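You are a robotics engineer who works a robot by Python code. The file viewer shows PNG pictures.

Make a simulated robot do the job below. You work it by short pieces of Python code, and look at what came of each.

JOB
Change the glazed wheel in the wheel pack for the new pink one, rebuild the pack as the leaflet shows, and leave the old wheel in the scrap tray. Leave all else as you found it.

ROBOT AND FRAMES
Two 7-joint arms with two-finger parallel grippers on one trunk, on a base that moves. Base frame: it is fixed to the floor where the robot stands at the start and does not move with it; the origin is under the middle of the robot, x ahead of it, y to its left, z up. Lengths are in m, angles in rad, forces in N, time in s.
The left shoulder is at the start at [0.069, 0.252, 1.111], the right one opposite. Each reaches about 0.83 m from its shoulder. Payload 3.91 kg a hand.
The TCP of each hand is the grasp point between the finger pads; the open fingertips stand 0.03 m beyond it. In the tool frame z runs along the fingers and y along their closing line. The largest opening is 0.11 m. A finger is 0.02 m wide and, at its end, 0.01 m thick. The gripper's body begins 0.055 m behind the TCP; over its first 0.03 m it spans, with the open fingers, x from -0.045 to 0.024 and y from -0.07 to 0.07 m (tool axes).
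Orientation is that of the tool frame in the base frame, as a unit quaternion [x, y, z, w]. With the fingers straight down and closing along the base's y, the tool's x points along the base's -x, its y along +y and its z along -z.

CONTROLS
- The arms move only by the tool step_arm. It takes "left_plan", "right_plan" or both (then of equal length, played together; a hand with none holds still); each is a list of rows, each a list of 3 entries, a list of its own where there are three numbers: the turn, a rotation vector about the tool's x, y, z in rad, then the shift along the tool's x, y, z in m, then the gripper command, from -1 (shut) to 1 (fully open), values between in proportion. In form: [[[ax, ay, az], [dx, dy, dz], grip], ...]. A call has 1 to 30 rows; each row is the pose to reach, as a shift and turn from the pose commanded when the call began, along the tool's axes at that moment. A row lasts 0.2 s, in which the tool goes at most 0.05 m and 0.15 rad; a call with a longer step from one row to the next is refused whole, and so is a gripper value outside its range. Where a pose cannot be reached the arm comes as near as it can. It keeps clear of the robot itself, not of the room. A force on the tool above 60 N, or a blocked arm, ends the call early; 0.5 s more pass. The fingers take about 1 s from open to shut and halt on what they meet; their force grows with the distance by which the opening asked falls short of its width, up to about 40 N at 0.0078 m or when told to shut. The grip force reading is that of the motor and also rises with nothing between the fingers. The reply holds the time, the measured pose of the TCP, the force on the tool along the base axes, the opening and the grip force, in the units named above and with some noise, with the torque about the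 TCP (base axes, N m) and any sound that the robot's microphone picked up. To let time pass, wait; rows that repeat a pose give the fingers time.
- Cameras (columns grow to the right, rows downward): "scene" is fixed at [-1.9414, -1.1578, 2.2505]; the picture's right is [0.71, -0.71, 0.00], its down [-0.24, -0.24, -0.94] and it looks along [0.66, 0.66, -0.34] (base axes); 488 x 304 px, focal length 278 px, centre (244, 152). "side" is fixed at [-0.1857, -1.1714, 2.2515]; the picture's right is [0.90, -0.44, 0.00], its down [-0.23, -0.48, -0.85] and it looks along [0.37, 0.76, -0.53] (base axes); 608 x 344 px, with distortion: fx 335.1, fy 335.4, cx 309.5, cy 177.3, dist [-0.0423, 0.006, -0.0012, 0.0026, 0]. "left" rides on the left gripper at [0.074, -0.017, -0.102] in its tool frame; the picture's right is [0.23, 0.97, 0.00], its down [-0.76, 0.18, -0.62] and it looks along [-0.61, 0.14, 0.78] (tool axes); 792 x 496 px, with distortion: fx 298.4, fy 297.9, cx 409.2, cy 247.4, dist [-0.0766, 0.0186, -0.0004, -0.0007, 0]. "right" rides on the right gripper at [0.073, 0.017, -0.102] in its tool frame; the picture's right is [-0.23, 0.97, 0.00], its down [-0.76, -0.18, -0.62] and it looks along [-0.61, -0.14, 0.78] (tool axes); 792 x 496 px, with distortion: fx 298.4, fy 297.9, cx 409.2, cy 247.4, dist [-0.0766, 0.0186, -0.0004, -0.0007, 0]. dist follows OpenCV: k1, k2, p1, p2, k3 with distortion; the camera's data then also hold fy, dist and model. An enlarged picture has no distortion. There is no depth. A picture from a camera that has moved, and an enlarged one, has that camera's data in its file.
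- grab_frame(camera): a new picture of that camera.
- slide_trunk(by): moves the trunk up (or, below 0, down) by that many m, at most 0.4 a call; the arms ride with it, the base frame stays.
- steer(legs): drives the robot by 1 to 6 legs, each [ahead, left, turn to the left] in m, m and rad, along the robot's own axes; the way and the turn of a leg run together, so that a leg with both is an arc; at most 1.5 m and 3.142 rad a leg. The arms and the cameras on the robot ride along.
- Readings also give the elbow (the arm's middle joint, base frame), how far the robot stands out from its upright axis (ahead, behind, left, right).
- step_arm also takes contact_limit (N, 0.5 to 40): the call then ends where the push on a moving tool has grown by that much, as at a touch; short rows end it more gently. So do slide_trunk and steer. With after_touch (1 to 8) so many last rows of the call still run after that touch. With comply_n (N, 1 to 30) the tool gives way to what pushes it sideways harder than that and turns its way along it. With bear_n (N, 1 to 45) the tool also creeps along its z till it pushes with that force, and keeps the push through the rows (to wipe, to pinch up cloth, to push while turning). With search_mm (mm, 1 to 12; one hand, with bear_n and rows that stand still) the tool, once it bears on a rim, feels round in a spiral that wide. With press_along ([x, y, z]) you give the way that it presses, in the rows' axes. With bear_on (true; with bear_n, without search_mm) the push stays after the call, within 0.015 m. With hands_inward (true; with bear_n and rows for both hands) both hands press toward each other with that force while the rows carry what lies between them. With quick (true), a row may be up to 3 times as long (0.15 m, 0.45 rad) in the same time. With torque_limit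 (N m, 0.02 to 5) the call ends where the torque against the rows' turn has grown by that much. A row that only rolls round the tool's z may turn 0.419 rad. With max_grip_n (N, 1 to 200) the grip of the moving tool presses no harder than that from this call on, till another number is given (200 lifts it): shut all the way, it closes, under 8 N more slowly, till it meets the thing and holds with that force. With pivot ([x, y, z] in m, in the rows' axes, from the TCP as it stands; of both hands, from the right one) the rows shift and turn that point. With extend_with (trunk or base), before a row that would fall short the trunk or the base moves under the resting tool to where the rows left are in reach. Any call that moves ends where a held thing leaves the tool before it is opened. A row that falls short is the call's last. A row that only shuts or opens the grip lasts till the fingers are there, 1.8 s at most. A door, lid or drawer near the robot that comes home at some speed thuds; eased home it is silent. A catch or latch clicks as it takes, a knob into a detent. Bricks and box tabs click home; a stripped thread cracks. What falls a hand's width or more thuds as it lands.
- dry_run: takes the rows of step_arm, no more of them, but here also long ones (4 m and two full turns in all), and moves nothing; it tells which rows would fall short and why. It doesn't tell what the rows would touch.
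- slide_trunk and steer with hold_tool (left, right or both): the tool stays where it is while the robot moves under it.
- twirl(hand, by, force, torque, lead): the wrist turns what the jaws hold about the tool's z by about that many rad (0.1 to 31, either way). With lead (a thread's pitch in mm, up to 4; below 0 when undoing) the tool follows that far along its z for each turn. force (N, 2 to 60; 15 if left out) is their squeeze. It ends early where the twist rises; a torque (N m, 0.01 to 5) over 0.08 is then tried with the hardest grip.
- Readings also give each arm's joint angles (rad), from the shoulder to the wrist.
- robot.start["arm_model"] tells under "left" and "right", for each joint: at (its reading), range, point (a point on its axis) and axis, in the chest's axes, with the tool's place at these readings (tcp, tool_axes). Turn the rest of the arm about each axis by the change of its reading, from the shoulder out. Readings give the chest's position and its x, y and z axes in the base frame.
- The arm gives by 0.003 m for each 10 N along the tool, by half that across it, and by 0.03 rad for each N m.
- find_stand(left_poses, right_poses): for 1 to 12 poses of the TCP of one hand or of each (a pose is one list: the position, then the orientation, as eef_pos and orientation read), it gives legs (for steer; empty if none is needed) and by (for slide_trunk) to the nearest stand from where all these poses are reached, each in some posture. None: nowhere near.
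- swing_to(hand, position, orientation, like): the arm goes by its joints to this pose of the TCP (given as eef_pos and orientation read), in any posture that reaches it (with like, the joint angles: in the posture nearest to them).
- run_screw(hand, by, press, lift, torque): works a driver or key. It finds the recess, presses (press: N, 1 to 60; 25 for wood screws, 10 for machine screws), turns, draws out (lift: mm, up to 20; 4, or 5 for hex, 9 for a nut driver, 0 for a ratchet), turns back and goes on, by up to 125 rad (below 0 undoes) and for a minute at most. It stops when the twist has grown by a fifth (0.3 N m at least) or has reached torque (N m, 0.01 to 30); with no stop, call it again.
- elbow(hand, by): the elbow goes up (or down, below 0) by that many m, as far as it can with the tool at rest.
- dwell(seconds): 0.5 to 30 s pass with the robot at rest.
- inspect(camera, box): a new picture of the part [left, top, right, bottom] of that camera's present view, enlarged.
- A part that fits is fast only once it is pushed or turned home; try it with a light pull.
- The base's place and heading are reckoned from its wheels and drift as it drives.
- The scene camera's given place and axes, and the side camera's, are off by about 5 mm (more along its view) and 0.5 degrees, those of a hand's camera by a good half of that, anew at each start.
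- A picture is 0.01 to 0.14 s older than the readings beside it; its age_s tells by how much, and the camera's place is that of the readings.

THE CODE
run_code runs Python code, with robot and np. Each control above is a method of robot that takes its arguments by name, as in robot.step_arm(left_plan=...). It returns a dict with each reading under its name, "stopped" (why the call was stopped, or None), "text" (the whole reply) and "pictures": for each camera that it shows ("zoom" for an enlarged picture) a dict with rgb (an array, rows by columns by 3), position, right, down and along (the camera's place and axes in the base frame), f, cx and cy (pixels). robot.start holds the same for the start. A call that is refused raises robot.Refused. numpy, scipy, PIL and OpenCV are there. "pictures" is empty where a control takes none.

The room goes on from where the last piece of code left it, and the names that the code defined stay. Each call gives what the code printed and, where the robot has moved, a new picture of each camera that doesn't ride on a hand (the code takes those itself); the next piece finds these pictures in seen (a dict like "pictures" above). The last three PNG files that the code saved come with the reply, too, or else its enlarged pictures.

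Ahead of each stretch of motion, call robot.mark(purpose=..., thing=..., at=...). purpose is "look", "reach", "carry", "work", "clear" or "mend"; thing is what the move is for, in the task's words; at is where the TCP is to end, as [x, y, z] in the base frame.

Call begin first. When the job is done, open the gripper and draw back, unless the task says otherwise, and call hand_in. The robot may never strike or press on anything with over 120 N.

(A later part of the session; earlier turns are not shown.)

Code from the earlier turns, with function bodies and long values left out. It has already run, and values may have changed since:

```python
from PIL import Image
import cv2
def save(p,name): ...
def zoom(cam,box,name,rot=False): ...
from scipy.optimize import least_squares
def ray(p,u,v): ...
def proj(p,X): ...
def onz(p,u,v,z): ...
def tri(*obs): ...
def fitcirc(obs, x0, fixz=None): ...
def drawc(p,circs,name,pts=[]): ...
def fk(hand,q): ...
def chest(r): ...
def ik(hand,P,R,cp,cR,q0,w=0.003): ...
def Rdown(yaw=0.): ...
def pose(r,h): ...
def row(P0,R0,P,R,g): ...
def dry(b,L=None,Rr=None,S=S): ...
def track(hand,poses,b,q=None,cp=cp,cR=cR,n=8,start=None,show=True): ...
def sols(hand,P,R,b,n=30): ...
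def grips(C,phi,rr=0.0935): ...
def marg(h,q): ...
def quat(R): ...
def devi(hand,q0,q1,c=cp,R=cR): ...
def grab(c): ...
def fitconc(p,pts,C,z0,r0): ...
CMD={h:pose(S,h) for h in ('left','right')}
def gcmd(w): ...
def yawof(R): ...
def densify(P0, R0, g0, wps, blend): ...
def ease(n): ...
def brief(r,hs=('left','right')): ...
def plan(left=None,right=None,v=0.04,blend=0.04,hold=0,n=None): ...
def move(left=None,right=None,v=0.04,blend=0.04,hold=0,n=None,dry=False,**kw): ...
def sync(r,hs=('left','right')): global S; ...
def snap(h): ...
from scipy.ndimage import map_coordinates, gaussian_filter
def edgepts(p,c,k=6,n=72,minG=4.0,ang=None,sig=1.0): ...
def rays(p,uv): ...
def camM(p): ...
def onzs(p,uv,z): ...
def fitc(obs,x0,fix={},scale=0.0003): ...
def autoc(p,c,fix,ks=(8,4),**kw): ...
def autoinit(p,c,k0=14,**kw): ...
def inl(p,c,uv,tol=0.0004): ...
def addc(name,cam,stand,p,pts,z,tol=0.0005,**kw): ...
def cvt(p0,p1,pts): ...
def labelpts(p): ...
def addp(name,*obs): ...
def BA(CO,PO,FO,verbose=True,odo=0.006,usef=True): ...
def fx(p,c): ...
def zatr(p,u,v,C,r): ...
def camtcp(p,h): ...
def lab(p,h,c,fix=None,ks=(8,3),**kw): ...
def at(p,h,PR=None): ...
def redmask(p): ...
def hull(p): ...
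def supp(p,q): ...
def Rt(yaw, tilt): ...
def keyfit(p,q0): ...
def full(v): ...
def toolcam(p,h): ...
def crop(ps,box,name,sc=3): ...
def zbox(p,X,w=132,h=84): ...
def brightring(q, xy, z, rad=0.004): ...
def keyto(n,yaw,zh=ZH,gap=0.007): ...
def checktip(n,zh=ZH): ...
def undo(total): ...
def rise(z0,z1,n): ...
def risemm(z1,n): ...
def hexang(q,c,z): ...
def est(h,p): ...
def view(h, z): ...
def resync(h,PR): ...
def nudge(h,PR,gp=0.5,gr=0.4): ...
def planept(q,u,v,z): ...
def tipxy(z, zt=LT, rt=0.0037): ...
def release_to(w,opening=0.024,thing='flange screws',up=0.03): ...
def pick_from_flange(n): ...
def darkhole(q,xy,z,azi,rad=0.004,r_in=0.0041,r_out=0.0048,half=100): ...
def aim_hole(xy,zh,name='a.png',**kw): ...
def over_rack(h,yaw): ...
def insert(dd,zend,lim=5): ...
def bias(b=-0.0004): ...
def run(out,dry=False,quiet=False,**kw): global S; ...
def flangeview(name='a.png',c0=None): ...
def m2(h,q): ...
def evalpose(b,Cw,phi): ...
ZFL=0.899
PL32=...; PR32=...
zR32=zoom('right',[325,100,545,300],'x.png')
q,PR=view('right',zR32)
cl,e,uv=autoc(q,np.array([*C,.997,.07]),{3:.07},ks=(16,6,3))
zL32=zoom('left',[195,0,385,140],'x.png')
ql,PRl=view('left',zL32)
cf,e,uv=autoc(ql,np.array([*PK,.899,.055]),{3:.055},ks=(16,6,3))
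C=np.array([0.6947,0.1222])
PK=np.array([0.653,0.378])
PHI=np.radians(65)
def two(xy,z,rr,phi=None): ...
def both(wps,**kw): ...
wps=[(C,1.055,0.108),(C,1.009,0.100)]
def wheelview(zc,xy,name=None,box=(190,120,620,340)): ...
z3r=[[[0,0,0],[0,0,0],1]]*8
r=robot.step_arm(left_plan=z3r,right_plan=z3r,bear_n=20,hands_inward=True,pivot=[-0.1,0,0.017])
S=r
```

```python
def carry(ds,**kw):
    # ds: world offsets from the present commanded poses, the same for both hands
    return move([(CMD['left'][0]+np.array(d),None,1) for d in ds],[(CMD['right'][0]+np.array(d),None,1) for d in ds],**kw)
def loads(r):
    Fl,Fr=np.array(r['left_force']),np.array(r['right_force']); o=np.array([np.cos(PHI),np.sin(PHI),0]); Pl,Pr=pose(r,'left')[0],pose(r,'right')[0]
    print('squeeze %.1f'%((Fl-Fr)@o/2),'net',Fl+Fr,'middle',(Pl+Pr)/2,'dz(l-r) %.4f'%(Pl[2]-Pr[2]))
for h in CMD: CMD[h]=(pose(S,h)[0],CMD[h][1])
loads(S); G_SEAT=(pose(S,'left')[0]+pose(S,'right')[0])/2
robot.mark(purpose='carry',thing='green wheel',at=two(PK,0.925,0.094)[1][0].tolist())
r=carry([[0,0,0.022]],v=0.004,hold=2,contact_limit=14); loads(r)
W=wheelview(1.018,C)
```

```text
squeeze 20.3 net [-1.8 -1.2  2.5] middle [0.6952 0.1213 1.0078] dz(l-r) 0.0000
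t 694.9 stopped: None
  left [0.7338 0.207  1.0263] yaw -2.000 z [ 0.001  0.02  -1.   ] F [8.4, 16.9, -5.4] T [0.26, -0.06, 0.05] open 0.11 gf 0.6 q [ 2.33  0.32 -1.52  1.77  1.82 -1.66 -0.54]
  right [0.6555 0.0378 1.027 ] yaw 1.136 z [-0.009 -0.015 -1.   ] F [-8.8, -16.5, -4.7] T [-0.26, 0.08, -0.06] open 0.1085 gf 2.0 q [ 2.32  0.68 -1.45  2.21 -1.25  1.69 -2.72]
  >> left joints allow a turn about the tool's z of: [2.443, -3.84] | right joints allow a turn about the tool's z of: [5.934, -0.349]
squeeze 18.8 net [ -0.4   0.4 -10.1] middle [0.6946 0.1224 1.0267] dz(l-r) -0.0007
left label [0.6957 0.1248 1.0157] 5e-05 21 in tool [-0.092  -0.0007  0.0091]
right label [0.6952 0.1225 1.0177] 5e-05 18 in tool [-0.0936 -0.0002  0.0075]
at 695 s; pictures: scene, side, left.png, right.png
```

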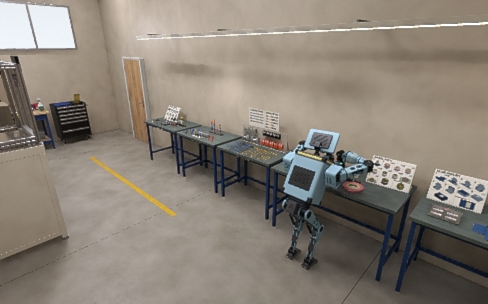

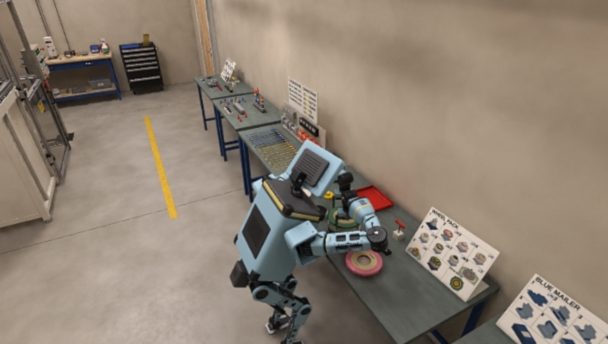

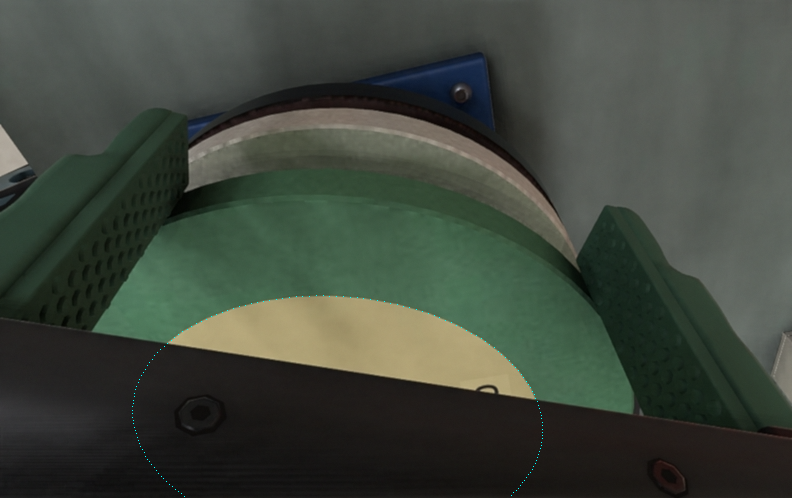

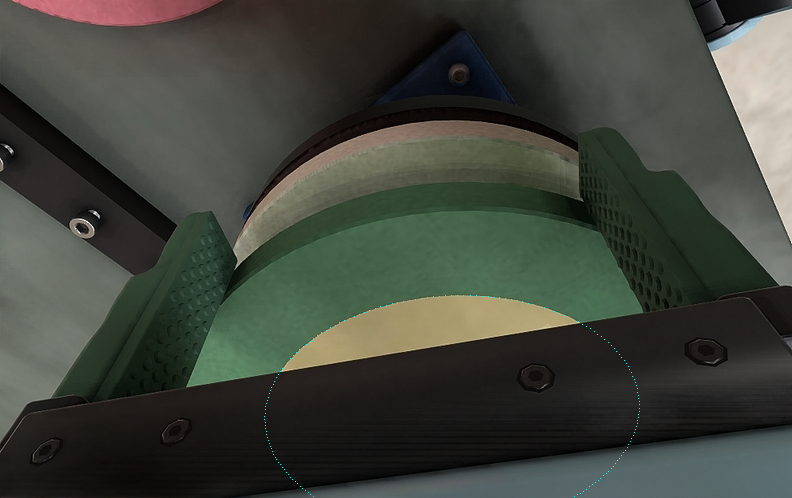

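```python
W_GREEN_REF=W; G_UP=(pose(S,'left')[0]+pose(S,'right')[0])/2
def mid(r=None):
    r=r or S; return (pose(r,'left')[0]+pose(r,'right')[0])/2
def carry_in(ds,n_squeeze=20,v=0.025,blend=0.025,hold=0,**kw):
    out=plan([(CMD['left'][0]+np.array(d),None,1) for d in ds],[(CMD['right'][0]+np.array(d),None,1) for d in ds],v=v,blend=blend,hold=hold)
    t=run(out,dry=True)
    if 'every row' not in t: return None
    Rk={h:CMD[h][1] for h in CMD}; n=len(out['left'])
    for i0 in range(0,n,30):
        seg={h:o[i0:i0+30] for h,o in out.items()}
        r=run(seg,bear_n=n_squeeze,hands_inward=True,pivot=[-0.094,0,0.017],quiet=True,**kw)
        for h in CMD: CMD[h]=(seg[h][-1][0],Rk[h])
        if r['stopped'] or 'out of reach' in r['text']: break
    for h in CMD: CMD[h]=(pose(r,h)[0],Rk[h])
    brief(r); loads(r); return r
m=mid(); D=np.r_[PK-m[:2],0]; zset=ZFL+0.0258
r=carry_in([[0,0,1.082-m[2]],D*0.85+[0,0,1.082-m[2]],D+[0,0,1.03-m[2]],D+[0,0,zset+0.012-m[2]]])
W=wheelview(zset+0.012-0.009,PK)
```

```text
every row is in reach
t 699.2 stopped: None
  left [0.6715 0.418  0.9389] yaw -2.006 z [-0.003 -0.002 -1.   ] F [0.9, 1.7, -0.3] T [-0.14, 0.1, 0.09] open 0.11 gf 0.1 q [ 2.03  1.05 -1.43  2.3   1.62 -1.66 -0.75]
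  right [0.635  0.3375 0.9387] yaw 1.145 z [ 0.002  0.004 -1.   ] F [-0.7, -3.3, 0.1] T [0.17, -0.1, 0.01] open 0.1076 gf 0.0 q [ 2.22 -0.24 -1.62  1.55 -1.44  1.49 -2.5 ]
  >> left joints allow a turn about the tool's z of: [2.269, -2.443] | right joints allow a turn about the tool's z of: [0.175, -0.524]
squeeze 2.6 net [ 0.2 -1.6 -0.2] middle [0.6532 0.3778 0.9388] dz(l-r) 0.0002
left label [0.6536 0.3781 0.9267] 0.00015 12 in tool [-0.0445  0.0008  0.0125]
right label [0.6535 0.377  0.931 ] 7e-05 10 in tool [-0.0436 -0.0006  0.0079]
at 699 s; pictures: scene, side, left.png, right.png
```

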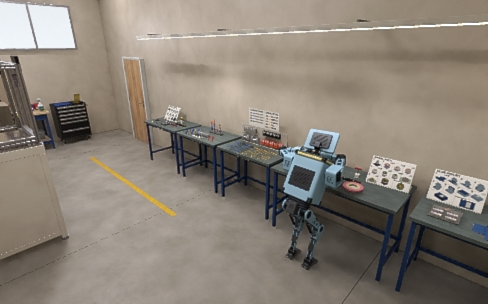

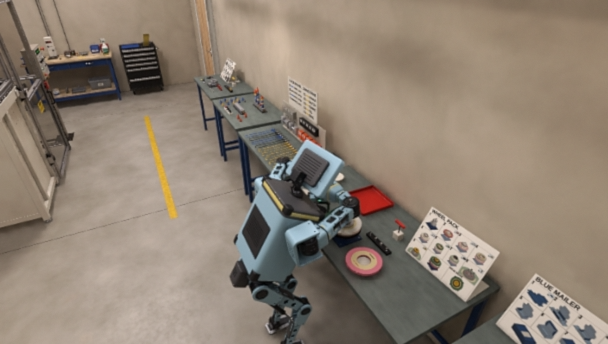

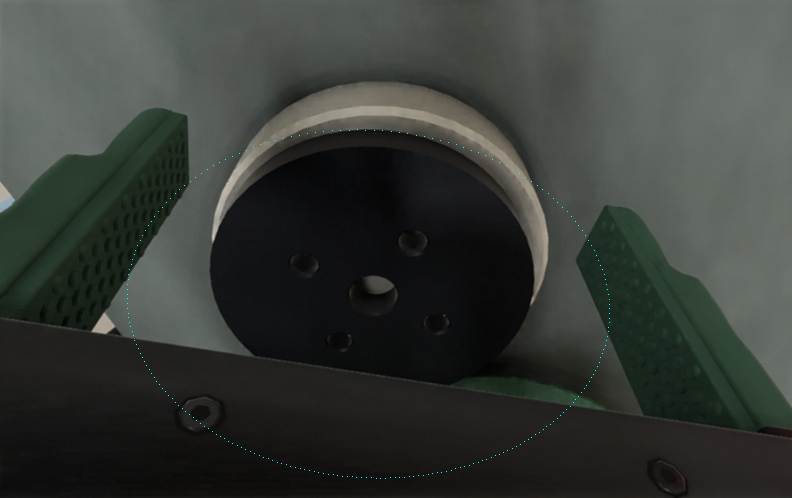

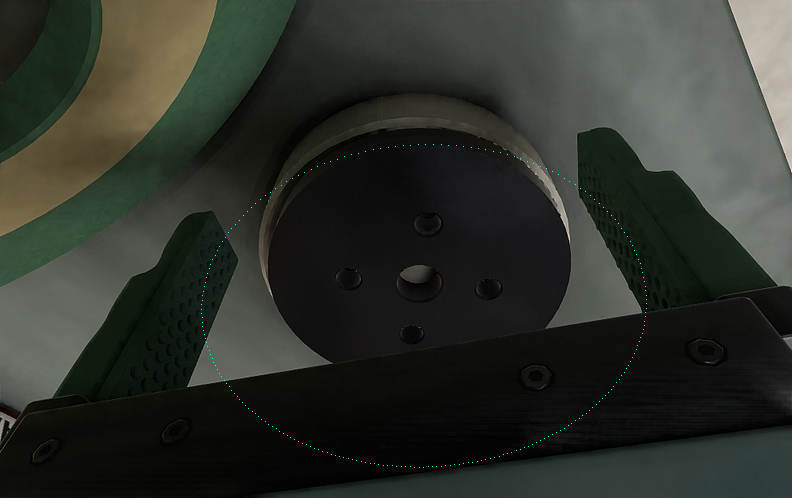

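```python
print(r['text'])
PR33=grab('right'); PL33=grab('left'); save(PR33,'a.png'); save(PL33,'b.png'); zoom('side',[300,180,400,260],'c.png')
```

```text
t: 699.2
left_eef_pos: [0.6715, 0.418, 0.9389]
left_orientation: [0.843, 0.538, -0.002, 0.0]
left_force: [0.9, 1.7, -0.3]
left_torque: [-0.14, 0.1, 0.09]
left_opening: 0.11
left_finger_force: 0.1
left_joint angles: [2.033, 1.049, -1.433, 2.302, 1.62, -1.658, -0.752]
left_elbow: [0.5481, 0.7013, 1.1028]
right_eef_pos: [0.635, 0.3375, 0.9387]
right_orientation: [-0.542, 0.841, 0.001, 0.002]
right_force: [-0.7, -3.3, 0.1]
right_torque: [0.17, -0.1, 0.01]
right_opening: 0.1076
right_finger_force: 0.0
right_joint angles: [2.217, -0.241, -1.616, 1.552, -1.442, 1.494, -2.499]
right_elbow: [0.6658, 0.0322, 1.1485]
left joints allow a turn about the tool's z of: [2.269, -2.443]
right joints allow a turn about the tool's z of: [0.175, -0.524]
trunk travel left (down, up): [-0.37, 0.144]
robot x, y, heading: [0.2858, 0.1768, 0.005]
stands out: [0.453, 0.301, 0.592, 0.318]
chest position: [0.3398, 0.1734, 1.1171]
chest axes: [[0.8722, -0.0008, -0.4891], [0.0009, 1.0, 0.0], [0.4891, -0.0004, 0.8722]]
at 699 s; pictures: a.png, b.png, c.png
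```

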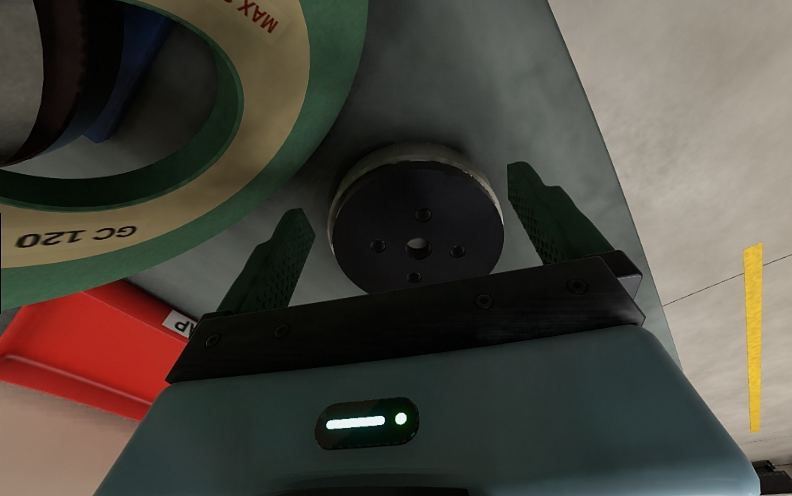

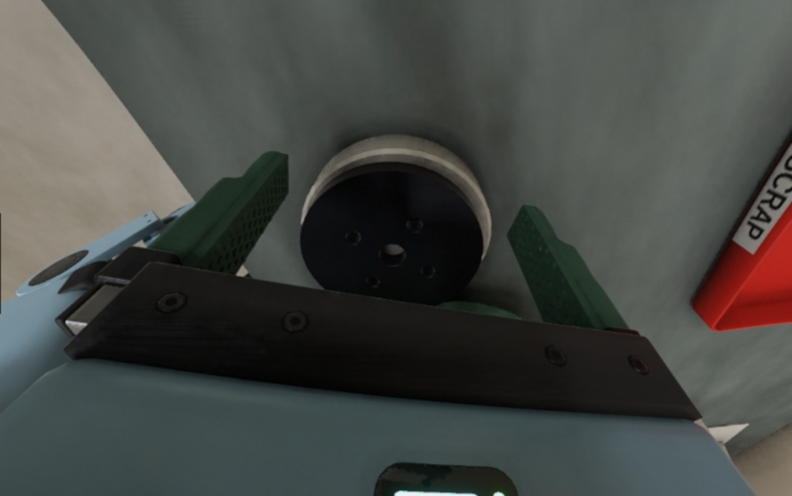

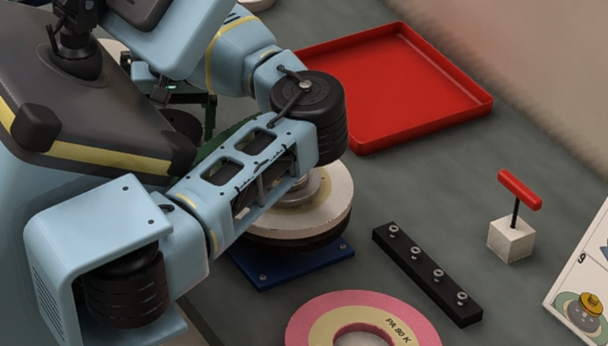

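```python
qr,PRr=view('right',PR33); ql,PRl=view('left',PL33)
def circ3(c,n,r_,off=0,N=200):
    n=n/np.linalg.norm(n); a=np.cross(n,[1,0,0]); a/=np.linalg.norm(a); b_=np.cross(n,a); t=np.linspace(0,2*np.pi,N)
    return c+off*n+r_*(np.outer(np.cos(t),a)+np.outer(np.sin(t),b_))
def rad3(q,pts,c,n,off=0):
    d=rays(q,pts)@camM(q).T; o=q['position']; t=((c+off*n-o)@n)/(d@n); X=o+d*t[:,None]; return np.linalg.norm(X-(c+off*n),axis=1)
def nrm(a,b_): 
    n=np.array([a,b_,1.]); return n/np.linalg.norm(n)
labp=[(297,5),(309,60),(298,117),(255,175),(200,215),(100,252),(10,267)]
borep=[(180,10),(225,50),(243,100),(225,153),(170,192),(100,211),(10,197)]
def res(v): return np.r_[rad3(qr,labp,v[:3],nrm(*v[3:5]))-.07,rad3(qr,borep,v[:3],nrm(*v[3:5]))-.0395]
best=min((least_squares(res,[.68,.26,.95,a,b_],x_scale=.01) for a in (-.5,0,.5) for b_ in (.3,1,2)),key=lambda s:s.cost)
v=best.x; n=nrm(*v[3:5]); print(v[:3],n,np.degrees(np.arccos(n[2])),np.std(best.fun))
def draw3(q,Xs,name):
    im=q['rgb'].copy()
    for X in Xs:
        ok=(X-q['position'])@q['along']>0.02
        for u,v_ in proj(q,X[ok]):
            if 0<=u<im.shape[1]-1 and 0<=v_<im.shape[0]-1: cv2.circle(im,(int(round(u)),int(round(v_))),0,(0,255,255),1)
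    Image.fromarray(im).save(name)
Xs=[circ3(v[:3],n,.07),circ3(v[:3],n,.0395),circ3(v[:3],n,.1),circ3(v[:3],n,.1,-.016)]
draw3(qr,Xs,'a.png'); draw3(ql,Xs,'b.png'); zs=zoom('side',[300,180,400,260],'c.png'); draw3(fx(zs,'side'),Xs,'c.png')
X=Xs[3]; print('lowest',X[X[:,2].argmin()],'highest',Xs[2][Xs[2][:,2].argmax()]); print('right cam',qr['position'])
```

```text
[0.6722 0.2414 0.9538] [-0.1848  0.8435  0.5043] 59.71331189113339 0.0008911057395959207
lowest [0.6659 0.2775 0.8594] highest [0.6831 0.1921 1.0401]
right cam [0.584  0.2747 1.0506]
at 699 s; pictures: a.png, b.png, c.png
```

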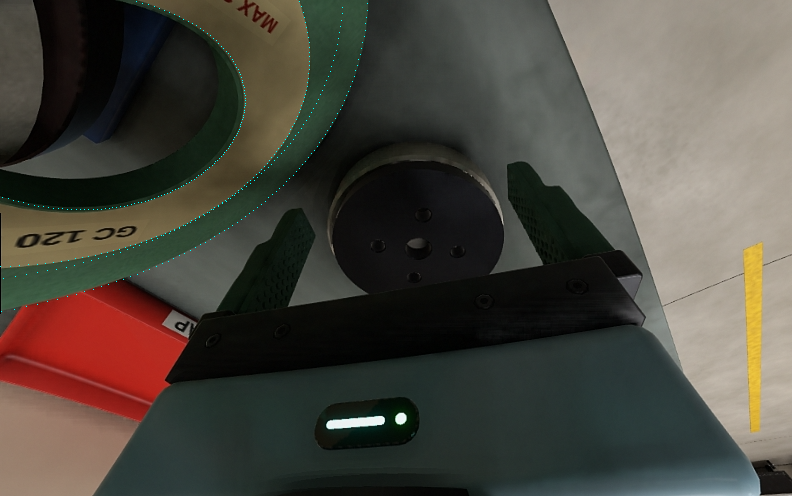

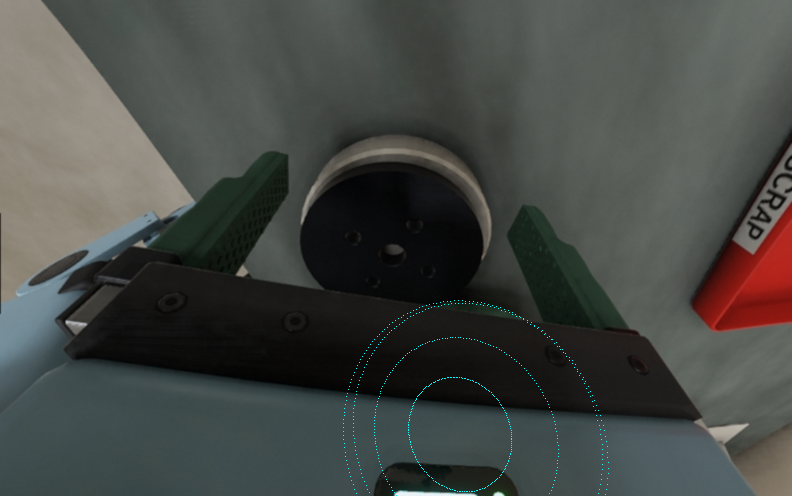

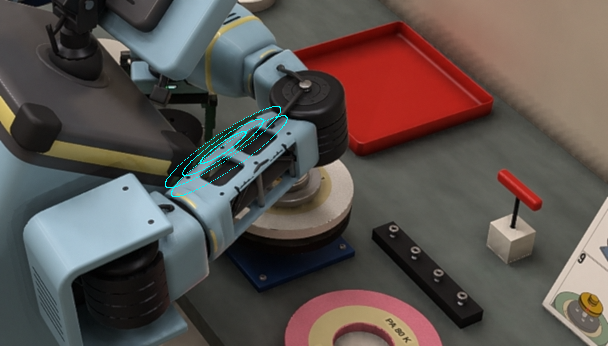

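```python
sync(S); 
for h,y in (('left',PHI-np.pi),('right',PHI)): 
    CMD[h]=(CMD[h][0],Rdown(y))
c0=v[:3].copy(); n0=n.copy()
def annulus(c0,n,beta,depth=0.0145,rm=0.0685):
    u=np.array([0,0,1.])-n[2]*n; u/=np.linalg.norm(u); h=np.cross(n,u); h*=np.sign(h[0])
    rad=u*np.cos(beta)+h*np.sin(beta); xt=h*np.cos(beta)-u*np.sin(beta); zt=-n
    return c0+rm*rad+(0.03-depth)*n, np.c_[xt,np.cross(zt,xt),zt], rad
Pg,Rg,rad=annulus(c0,n0,np.radians(80)); print(Pg,Rg)
o=np.array([np.cos(PHI),np.sin(PHI),0])
Pl,Pr=CMD['left'][0],CMD['right'][0]
r0=[(Pl+0.02*o+[0,0,0.02],None,1),(Pl+0.035*o+[0.02,0,0.11],None,1)]
Rw=[(Pr+[0,0,0.02],None,1),(Pr+[0,0,0.17],None,1)]
robot.mark(purpose='mend',thing='green wheel',at=(Pg+0.07*n0).tolist())
t=move(r0,Rw,dry=True)
cp,cR=chest(S); track('left',[(r0[1][0],CMD['left'][1]),(Pg+0.09*n0,Rg),(Pg,Rg)],(0,0),q=np.array(S['left_joint angles']),cp=cp,cR=cR)
if 'every row' in t:
    r=move(r0,Rw,v=0.02,blend=0.015)
    Lw=[(Pg+0.10*n0+[0,0,0.02],Rg,gcmd(0.085)),(Pg+0.06*n0,Rg,gcmd(0.08))]; Rw=[([0.64,0.14,1.12],Rdown(PHI),1),([0.645,0.0,1.11],Rt(PHI,0.3),1)]
    move(Lw,Rw,dry=True); save(snap('right'),'a.png'); save(snap('left'),'b.png')
```

```text
[0.7365 0.263  0.9719] [[ 0.0634  0.9807  0.1848]
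 [ 0.5223  0.1252 -0.8435]
 [-0.8504  0.1499 -0.5043]]
right hand would fall short: row 3, 4, 5, 6 (row 3: the arm would meet the robot's body; short by 0.036 m and 0.0 rad; the last pose is in reach with the trunk moved by 0.1 m; with extend_with the robot looks for a place from which the rows are in reach)
left [0.7063 0.4497 1.0489] yaw -2.01 [ 2.23  1.04 -1.31  2.09  1.83 -1.86 -0.9 ] 0.0 elbow [0.55 0.7  1.14]
left [0.7199 0.3389 1.0172] yaw -1.69 [ 1.8   1.26 -1.24  2.23  2.06 -0.74 -0.78] 0.0 elbow [0.49 0.73 1.08]
left [0.7365 0.263  0.9719] yaw -1.69 [ 1.8   1.02 -1.37  2.19  1.72 -0.61 -0.52] 0.0 elbow [0.55 0.69 1.06]
at 699 s; pictures: scene, side
```

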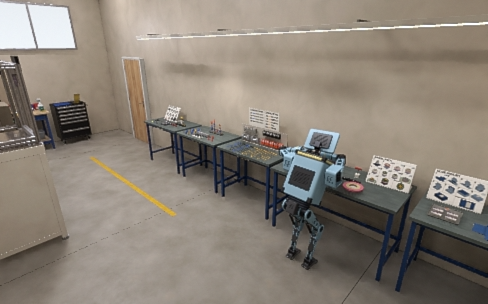

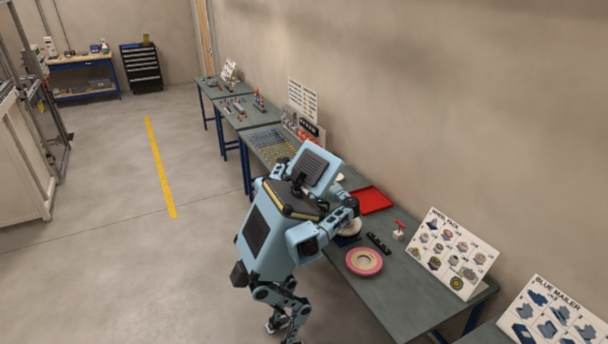

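```python
def dryp(L=None,Rr=None):
    kw={}
    if L: kw['left_plan']=[row(*CMD['left'],np.array(P),R,1) for P,R in L]
    if Rr: kw['right_plan']=[row(*CMD['right'],np.array(P),R,1) for P,R in Rr]
    return robot.dry_run(**kw)['text']
RL=CMD['left'][1]; RR=CMD['right'][1]; away=(Pl+[0.1,0.12,0.05],RL)
for x,y in ((0.635,0.3375),(0.655,0.3375),(0.68,0.3375),(0.614,0.293),(0.62,0.25),(0.635,0.17),(0.645,0.1)):
    zs=(0.96,1.0,1.02,1.04,1.06,1.08,1.1,1.12)
    t=dryp([away]*(len(zs)+1),[(Pr,RR)]+[([x,y,z],RR) for z in zs]); print(x,y,t[:130])
```

```text
0.635 0.3375 right hand would fall short: row 4, 5, 6, 7, 8, 9 (row 4: the arm would meet the robot's body; short by 0.01 m and 0.0 rad; the la
0.655 0.3375 right hand would fall short: row 4, 5, 6, 7, 8, 9 (row 4: the arm would meet the robot's body; short by 0.02 m and 0.0 rad; the la
0.68 0.3375 right hand would fall short: row 4, 5, 6, 7, 8, 9 (row 4: the arm would meet the robot's body; short by 0.016 m and 0.0 rad; the l
0.614 0.293 every row is in reach
0.62 0.25 every row is in reach
0.635 0.17 every row is in reach
0.645 0.1 every row is in reach
at 699 s; pictures: scene, side
```

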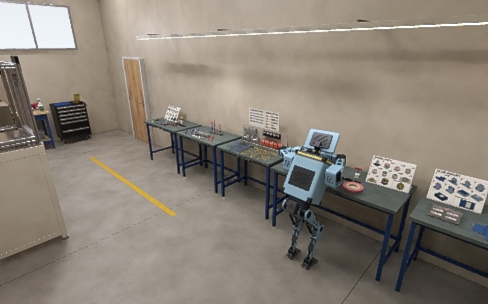

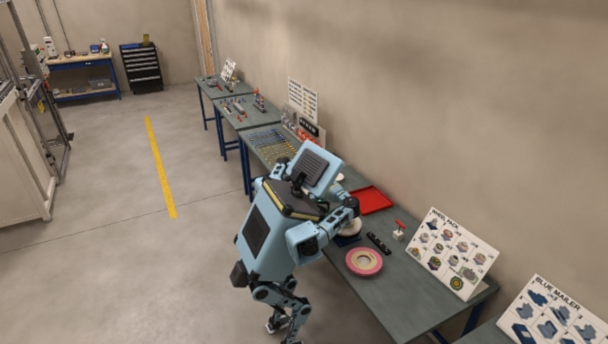

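```python
Rw=[(Pr+[-0.003,-0.005,0.02],None,1),([0.614,0.295,1.03],None,1),([0.614,0.28,1.11],None,1)]
t=move(r0,Rw,dry=True)
if 'every row' in t:
    r=move(r0,Rw,v=0.02,blend=0.015)
    Lw=[(Pg+0.10*n0+[0,0,0.02],Rg,gcmd(0.085)),(Pg+0.06*n0,Rg,gcmd(0.08))]; Rw=[([0.64,0.14,1.12],Rdown(PHI),1),([0.645,0.0,1.11],Rt(PHI,0.3),1)]
    move(Lw,Rw,dry=True); PR34=snap('right'); save(PR34,'a.png'); PL34=snap('left'); save(PL34,'b.png')
```

```text
every row is in reach
t 701.9 stopped: None
  left [0.7069 0.4496 1.0502] yaw -2.010 z [ 0.  0. -1.] F [0.4, -0.3, -0.6] T [-0.01, -0.03, -0.01] open 0.11 gf 0.0 q [ 2.23  1.03 -1.31  2.08  1.84 -1.87 -0.91]
  right [0.6139 0.2811 1.1097] yaw 1.139 z [ 0.  0. -1.] F [0.2, -0.1, 0.1] T [-0.03, 0.0, 0.03] open 0.1076 gf 0.1 q [ 2.46 -0.09 -1.32  1.64 -1.17  1.74 -2.47]
  >> left joints allow a turn about the tool's z of: [2.094, -4.014] | right joints allow a turn about the tool's z of: [2.618, -0.524]
every row is in reach
at 702 s; pictures: scene, side, a.png, b.png
```

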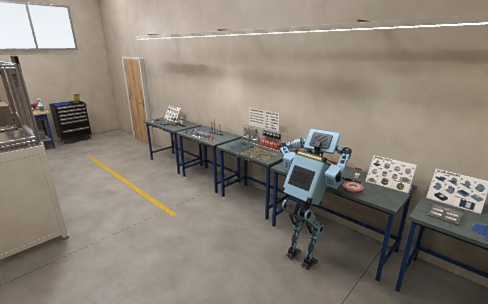

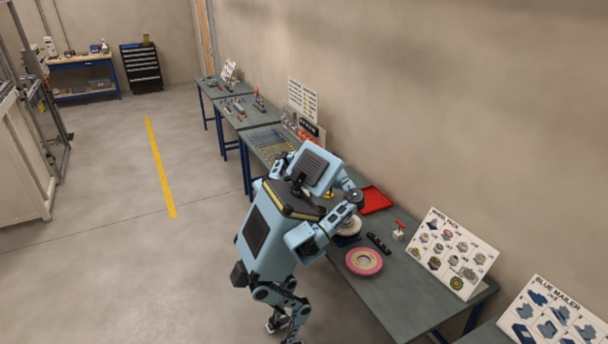

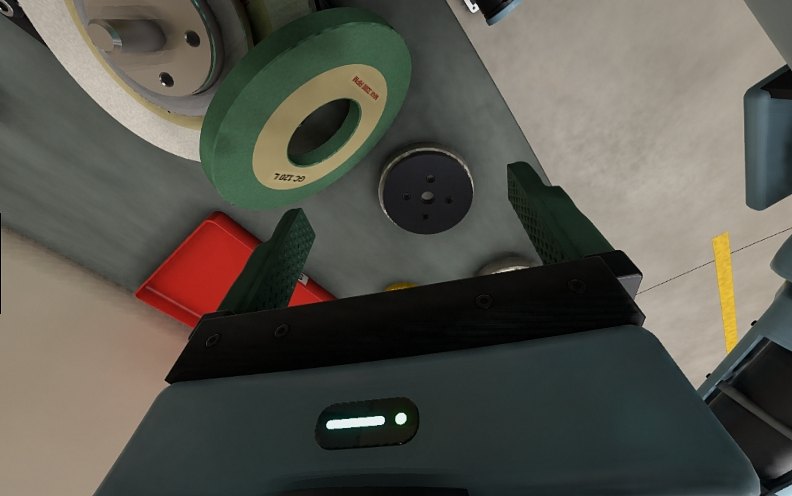

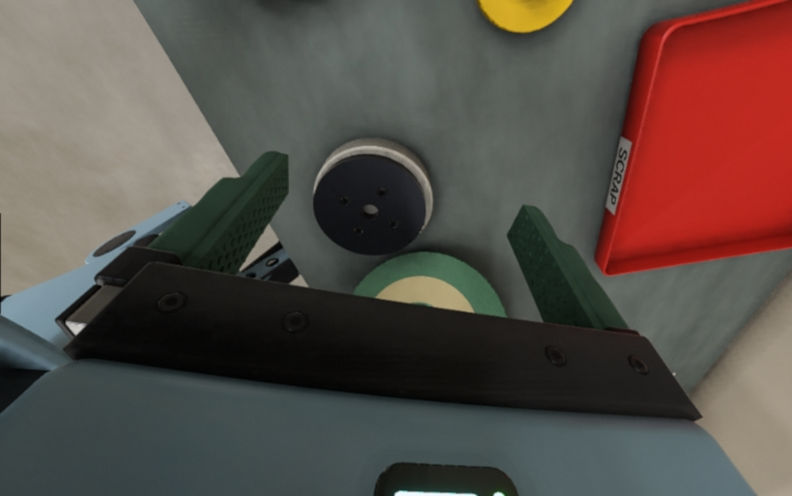

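```python
zR34=zoom('right',[185,0,425,215],'a.png'); zR34b=zoom('right',[30,0,290,165],'b.png')
def edge3(q,c,n,r_,off=0,k=6,N=72):
    im=gaussian_filter(q['rgb'].astype(float),(1,1,0)); H,Wd=im.shape[:2]; X=circ3(c,n,r_,off,N+1)[:-1]; X2=circ3(c,n,r_+1e-4,off,N+1)[:-1]; out=[]
    A=proj(q,X); T=np.roll(A,-1,0)-np.roll(A,1,0)
    for a,tg in zip(A,T):
        nn=np.array([tg[1],-tg[0]])/np.linalg.norm(tg); s=np.arange(-k,k+.01,.25); pts=a+s[:,None]*nn
        if pts.min()<2 or pts[:,0].max()>Wd-3 or pts[:,1].max()>H-3: continue
        pr=np.stack([map_coordinates(im[...,j],[pts[:,1],pts[:,0]],order=1) for j in range(3)],-1); g=np.linalg.norm(pr[4:]-pr[:-4],axis=1); i=g.argmax()
        if g[i]<5 or i<2 or i>len(g)-3: continue
        w=np.clip(g-0.7*g[i],0,None); w[np.abs(np.arange(len(g))-i)>6]=0; out.append(a+nn*(w@s[2:-2])/w.sum())
    return np.array(out)
def fit3(qs,c,n,ks=(12,5,3),r_=.07):
    v=np.r_[c,n[:2]/n[2]]
    for k in ks:
        E=[edge3(q,v[:3],nrm(*v[3:]),r_,k=k) for q in qs]
        s=least_squares(lambda v:np.concatenate([rad3(q,e,v[:3],nrm(*v[3:]))-r_ for q,e in zip(qs,E) if len(e)]),v,x_scale=.01,loss='cauchy',f_scale=.0004); v=s.x
    return v[:3],nrm(*v[3:]),np.median(np.abs(s.fun))
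q,PR=view('right',zR34); c1,n1,e=fit3([q],c0,n0,ks=(20,8,3)); print(c1,n1,e); X=circ3(c1,n1,.1,-.016); print(X[X[:,2].argmin()])
draw3(q,[circ3(c1,n1,.07),circ3(c1,n1,.039)],'c.png')
```

```text
[0.6726 0.2421 0.9566] [-0.1678  0.8394  0.517 ] 4.745340737927206e-05
[0.6659 0.2796 0.8627]
at 702 s; pictures: a.png, b.png, c.png
```

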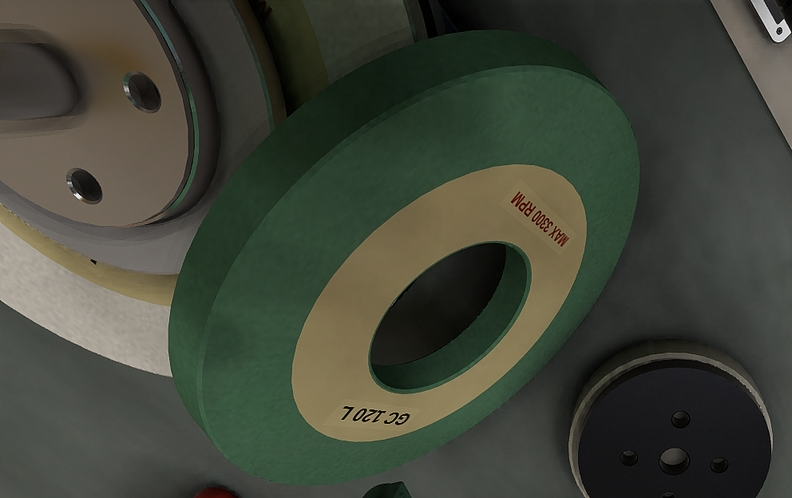

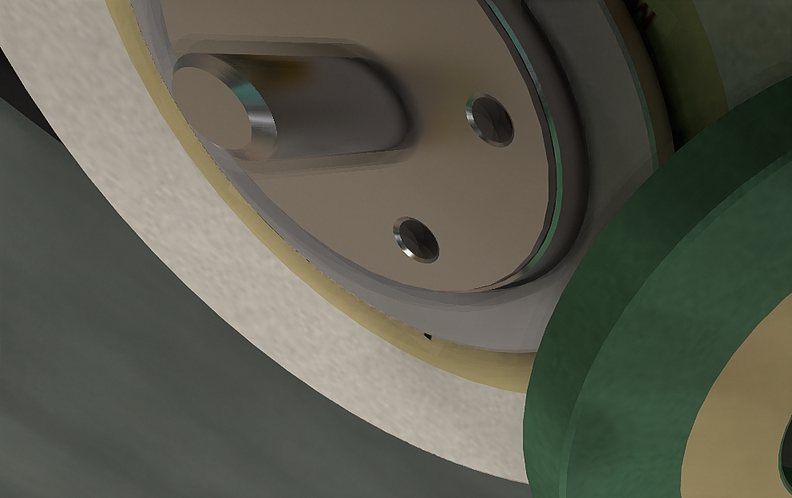

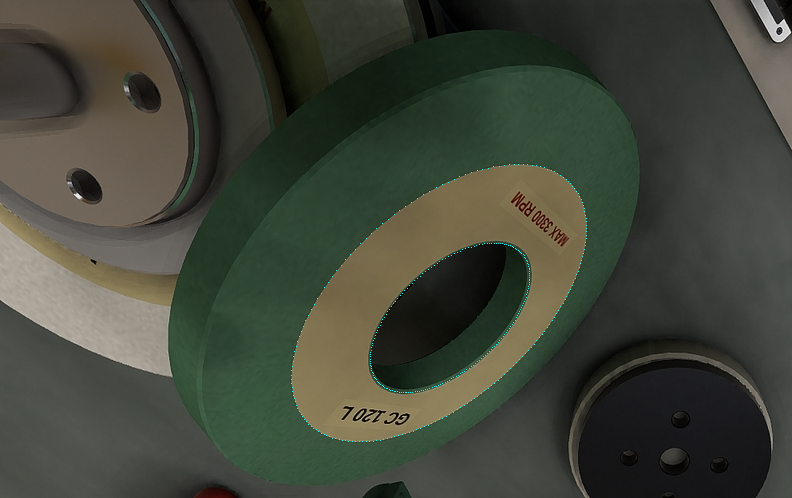

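```python
Pg,Rg,rad=annulus(c1,n1,np.radians(80))
Lw=[(Pg+0.10*n1+[0,0,0.02],Rg,gcmd(0.085)),(Pg+0.05*n1,Rg,gcmd(0.08))]; Rw=[([0.64,0.14,1.125],Rdown(PHI),1),([0.645,0.0,1.11],Rt(PHI,0.3),1)]
robot.mark(purpose='mend',thing='green wheel',at=Pg.tolist())
t=move(Lw,Rw,dry=True)
if 'every row' in t:
    r=move(Lw,Rw,v=0.03,blend=0.03)
    PL35=snap('left'); PR35=snap('right'); save(PR35,'b.png'); zL35=zoom('left',[130,20,600,330],'x.png'); q,PR=view('left',zL35)
    c2,n2,e=fit3([q],c1,n1); print(c2,n2,e); draw3(q,[circ3(c2,n2,.07),circ3(c2,n2,.039),circ3(c2,n2,.1)],'a.png')
```

```text
every row is in reach
t 705.7 stopped: None
  left [0.7289 0.3027 1.0031] yaw -1.697 z [ 0.17  -0.838 -0.519] F [0.4, -1.2, -0.3] T [0.02, -0.02, -0.03] open 0.0801 gf 0.0 q [ 1.79  1.12 -1.26  2.21  1.91 -0.72 -0.65]
  right [0.6453 0.0007 1.1104] yaw 1.137 z [ 0.124  0.269 -0.955] F [0.6, 0.1, 0.8] T [-0.02, 0.02, -0.02] open 0.1076 gf 0.0 q [ 2.26  0.92 -1.08  2.27 -1.15  1.68 -2.82]
  >> left joints allow a turn about the tool's z of: [2.443, -4.363] | right joints allow a turn about the tool's z of: [5.934, -0.175]
[0.6702 0.2431 0.9537] [-0.161   0.842   0.5148] 4.752187877977987e-05
at 706 s; pictures: scene, side, b.png, x.png, a.png
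```

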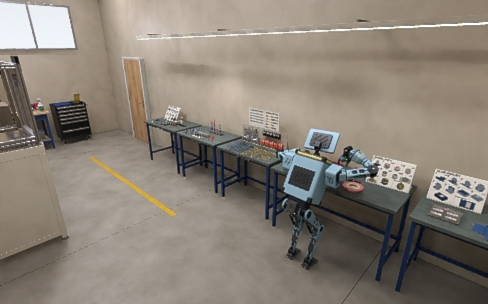

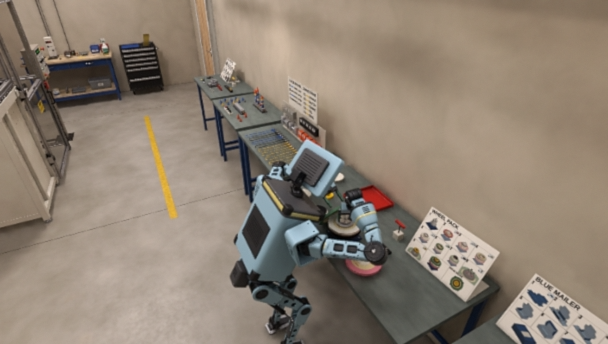

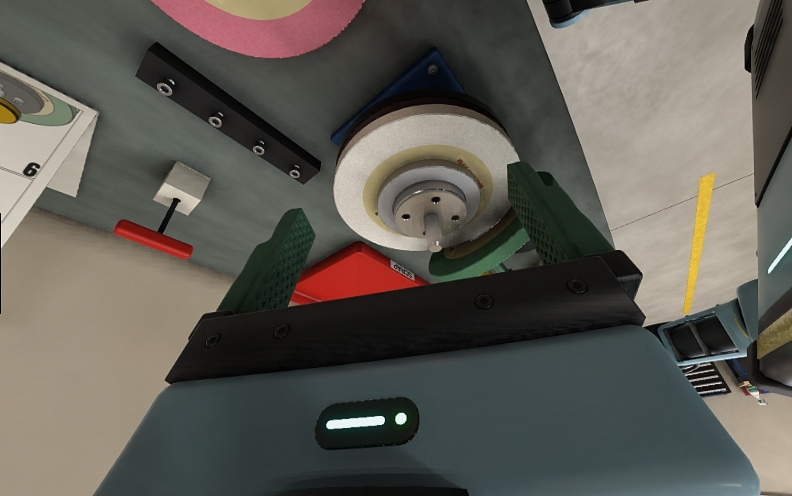

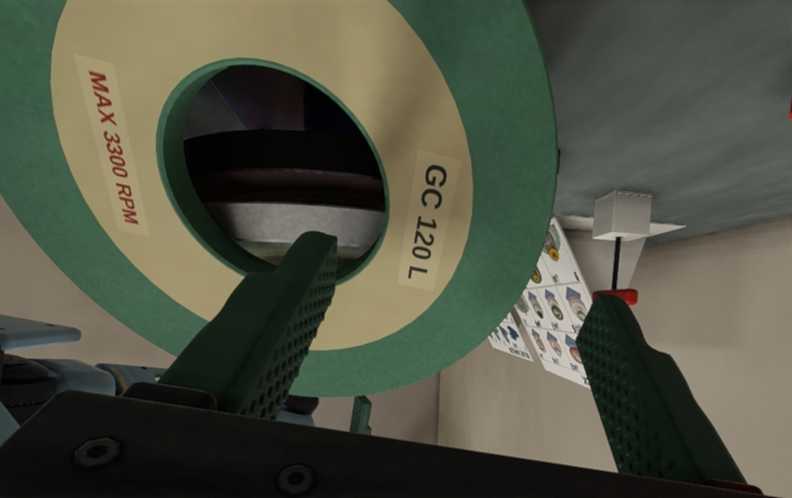

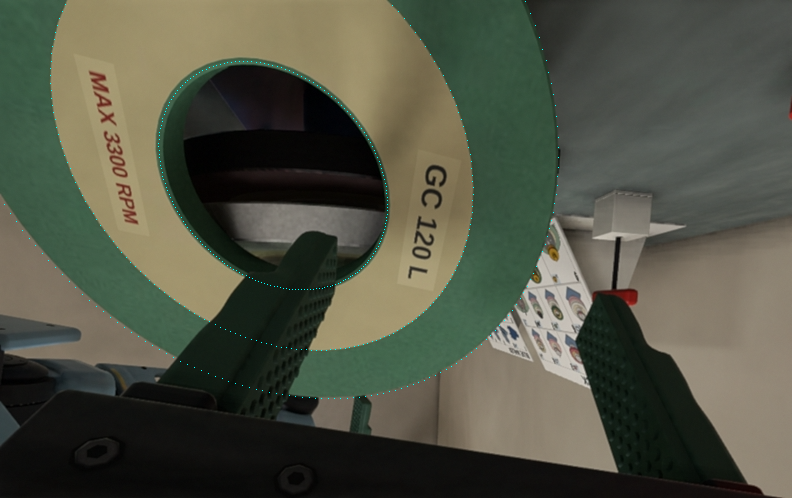

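```python
resync_d=PR[0]-CMD['left'][0]; CMD['left']=(PR[0],CMD['left'][1]); print(resync_d)
Pg,Rg,rad=annulus(c2,n2,np.radians(80))
r=move([(Pg+0.03*n2,Rg,gcmd(0.078))],v=0.015)
r=move([(Pg,Rg,gcmd(0.076))],v=0.005,contact_limit=3)
def heldwheel(name='a.png',c=None,n=None):
    snap('left'); z=zoom('left',[100,0,620,330],name); q,PR=view('left',z)
    c_,n_,e=fit3([q],c,n); draw3(q,[circ3(c_,n_,.07),circ3(c_,n_,.039),circ3(c_,n_,.1)],name)
    X=circ3(c_,n_,.1,-.016)
    print('wheel',c_,n_,round(e,5),'in tool',PR[1].T@(c_-PR[0]),PR[1].T@n_,'lowest',X[X[:,2].argmin()]); return c_,n_,PR
c3,n3,PR=heldwheel(c=c2,n=n2)
```

```text
[-0.0006 -0.0008  0.0019]
t 706.7 stopped: None
  left [0.7295 0.2897 0.9867] yaw -1.711 z [ 0.158 -0.841 -0.517] F [0.5, 0.4, -0.1] T [0.0, -0.02, -0.01] open 0.0785 gf 0.1 q [ 1.82  1.09 -1.31  2.21  1.87 -0.69 -0.63]
  >> left joints allow a turn about the tool's z of: [2.443, -4.363]
t 709.0 stopped: None
  left [0.7362 0.2648 0.9707] yaw -1.707 z [ 0.161 -0.84  -0.518] F [0.1, 0.0, 0.1] T [0.0, 0.04, 0.01] open 0.0757 gf 0.0 q [ 1.8   1.01 -1.37  2.18  1.76 -0.64 -0.56]
  >> left joints allow a turn about the tool's z of: [2.443, -4.363]
wheel [0.6705 0.2444 0.9531] [-0.1607  0.8429  0.5135] 5e-05 in tool [-0.0011 -0.0683  0.0164] [ 0.0058 -0.0019 -1.    ] lowest [0.6638 0.2814 0.8591]
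at 709 s; pictures: scene, side, a.png
```

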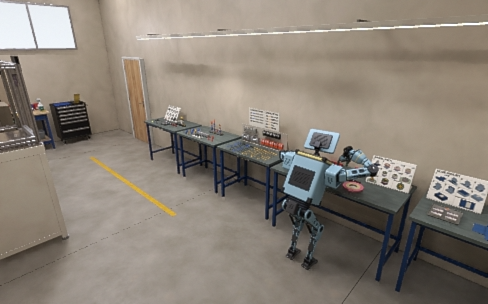

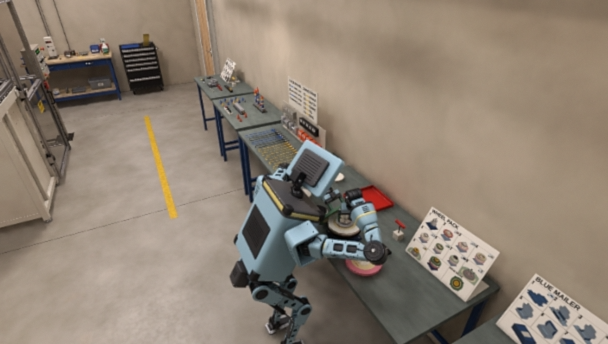

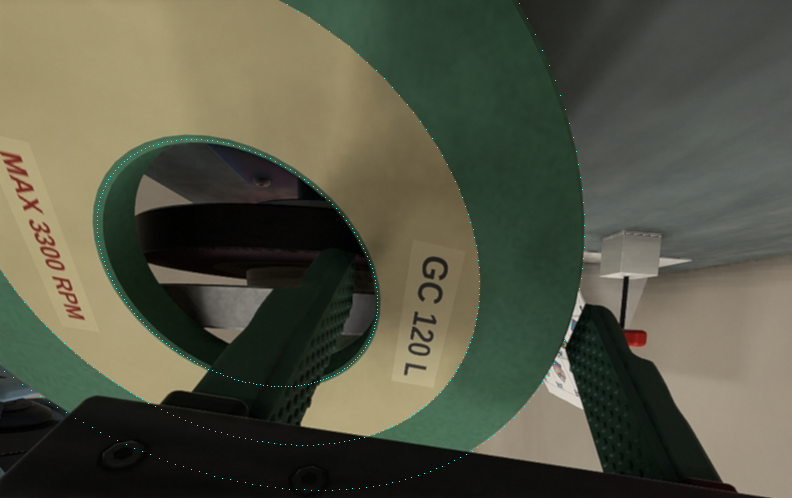

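```python
P,R=CMD['left']; P=P+R@np.array([-0.0008,0,0.0013])
r=move([(P,R,-1)],n=1,hold=2,max_grip_n=200)
c3,n3,PR=heldwheel('a.png',c3,n3); T0=(PR[1].T@(c3-PR[0]),PR[1].T@n3)
r=move([(P+[0,0.008,0.014],R,-1)],v=0.003,hold=4,contact_limit=20)
P1,R1=pose(r,'left'); c4,n4,PR=heldwheel('b.png',P1+R1@T0[0],R1@T0[1])
```

```text
t 710.0 stopped: None
  left [0.7347 0.2625 0.972 ] yaw -1.706 z [ 0.166 -0.839 -0.518] F [2.0, 1.0, 3.1] T [0.03, -0.01, 0.02] open 0.0631 gf 39.7 q [ 1.81  1.01 -1.37  2.18  1.75 -0.64 -0.55]
  >> left joints allow a turn about the tool's z of: [2.443, -4.363]
wheel [0.6692 0.2427 0.9541] [-0.1642  0.8401  0.5169] 5e-05 in tool [-0.0002 -0.0689  0.0159] [ 0.0024 -0.0006 -1.    ] lowest [0.6625 0.2801 0.8602]
t 713.0 stopped: None
  left [0.7361 0.2708 0.9856] yaw -1.711 z [ 0.158 -0.841 -0.517] F [0.3, 0.1, -9.6] T [0.27, -0.6, -0.02] open 0.0628 gf 38.7 q [ 1.82  1.02 -1.34  2.18  1.8  -0.67 -0.57]
  >> left joints allow a turn about the tool's z of: [2.443, -4.363]
wheel [0.6706 0.2525 0.9658] [-0.16    0.8364  0.5242] 4e-05 in tool [ 0.0012 -0.0691  0.0159] [-0.0076 -0.0022 -1.    ] lowest [0.6638 0.2907 0.8723]
at 713 s; pictures: scene, side, a.png, b.png
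```

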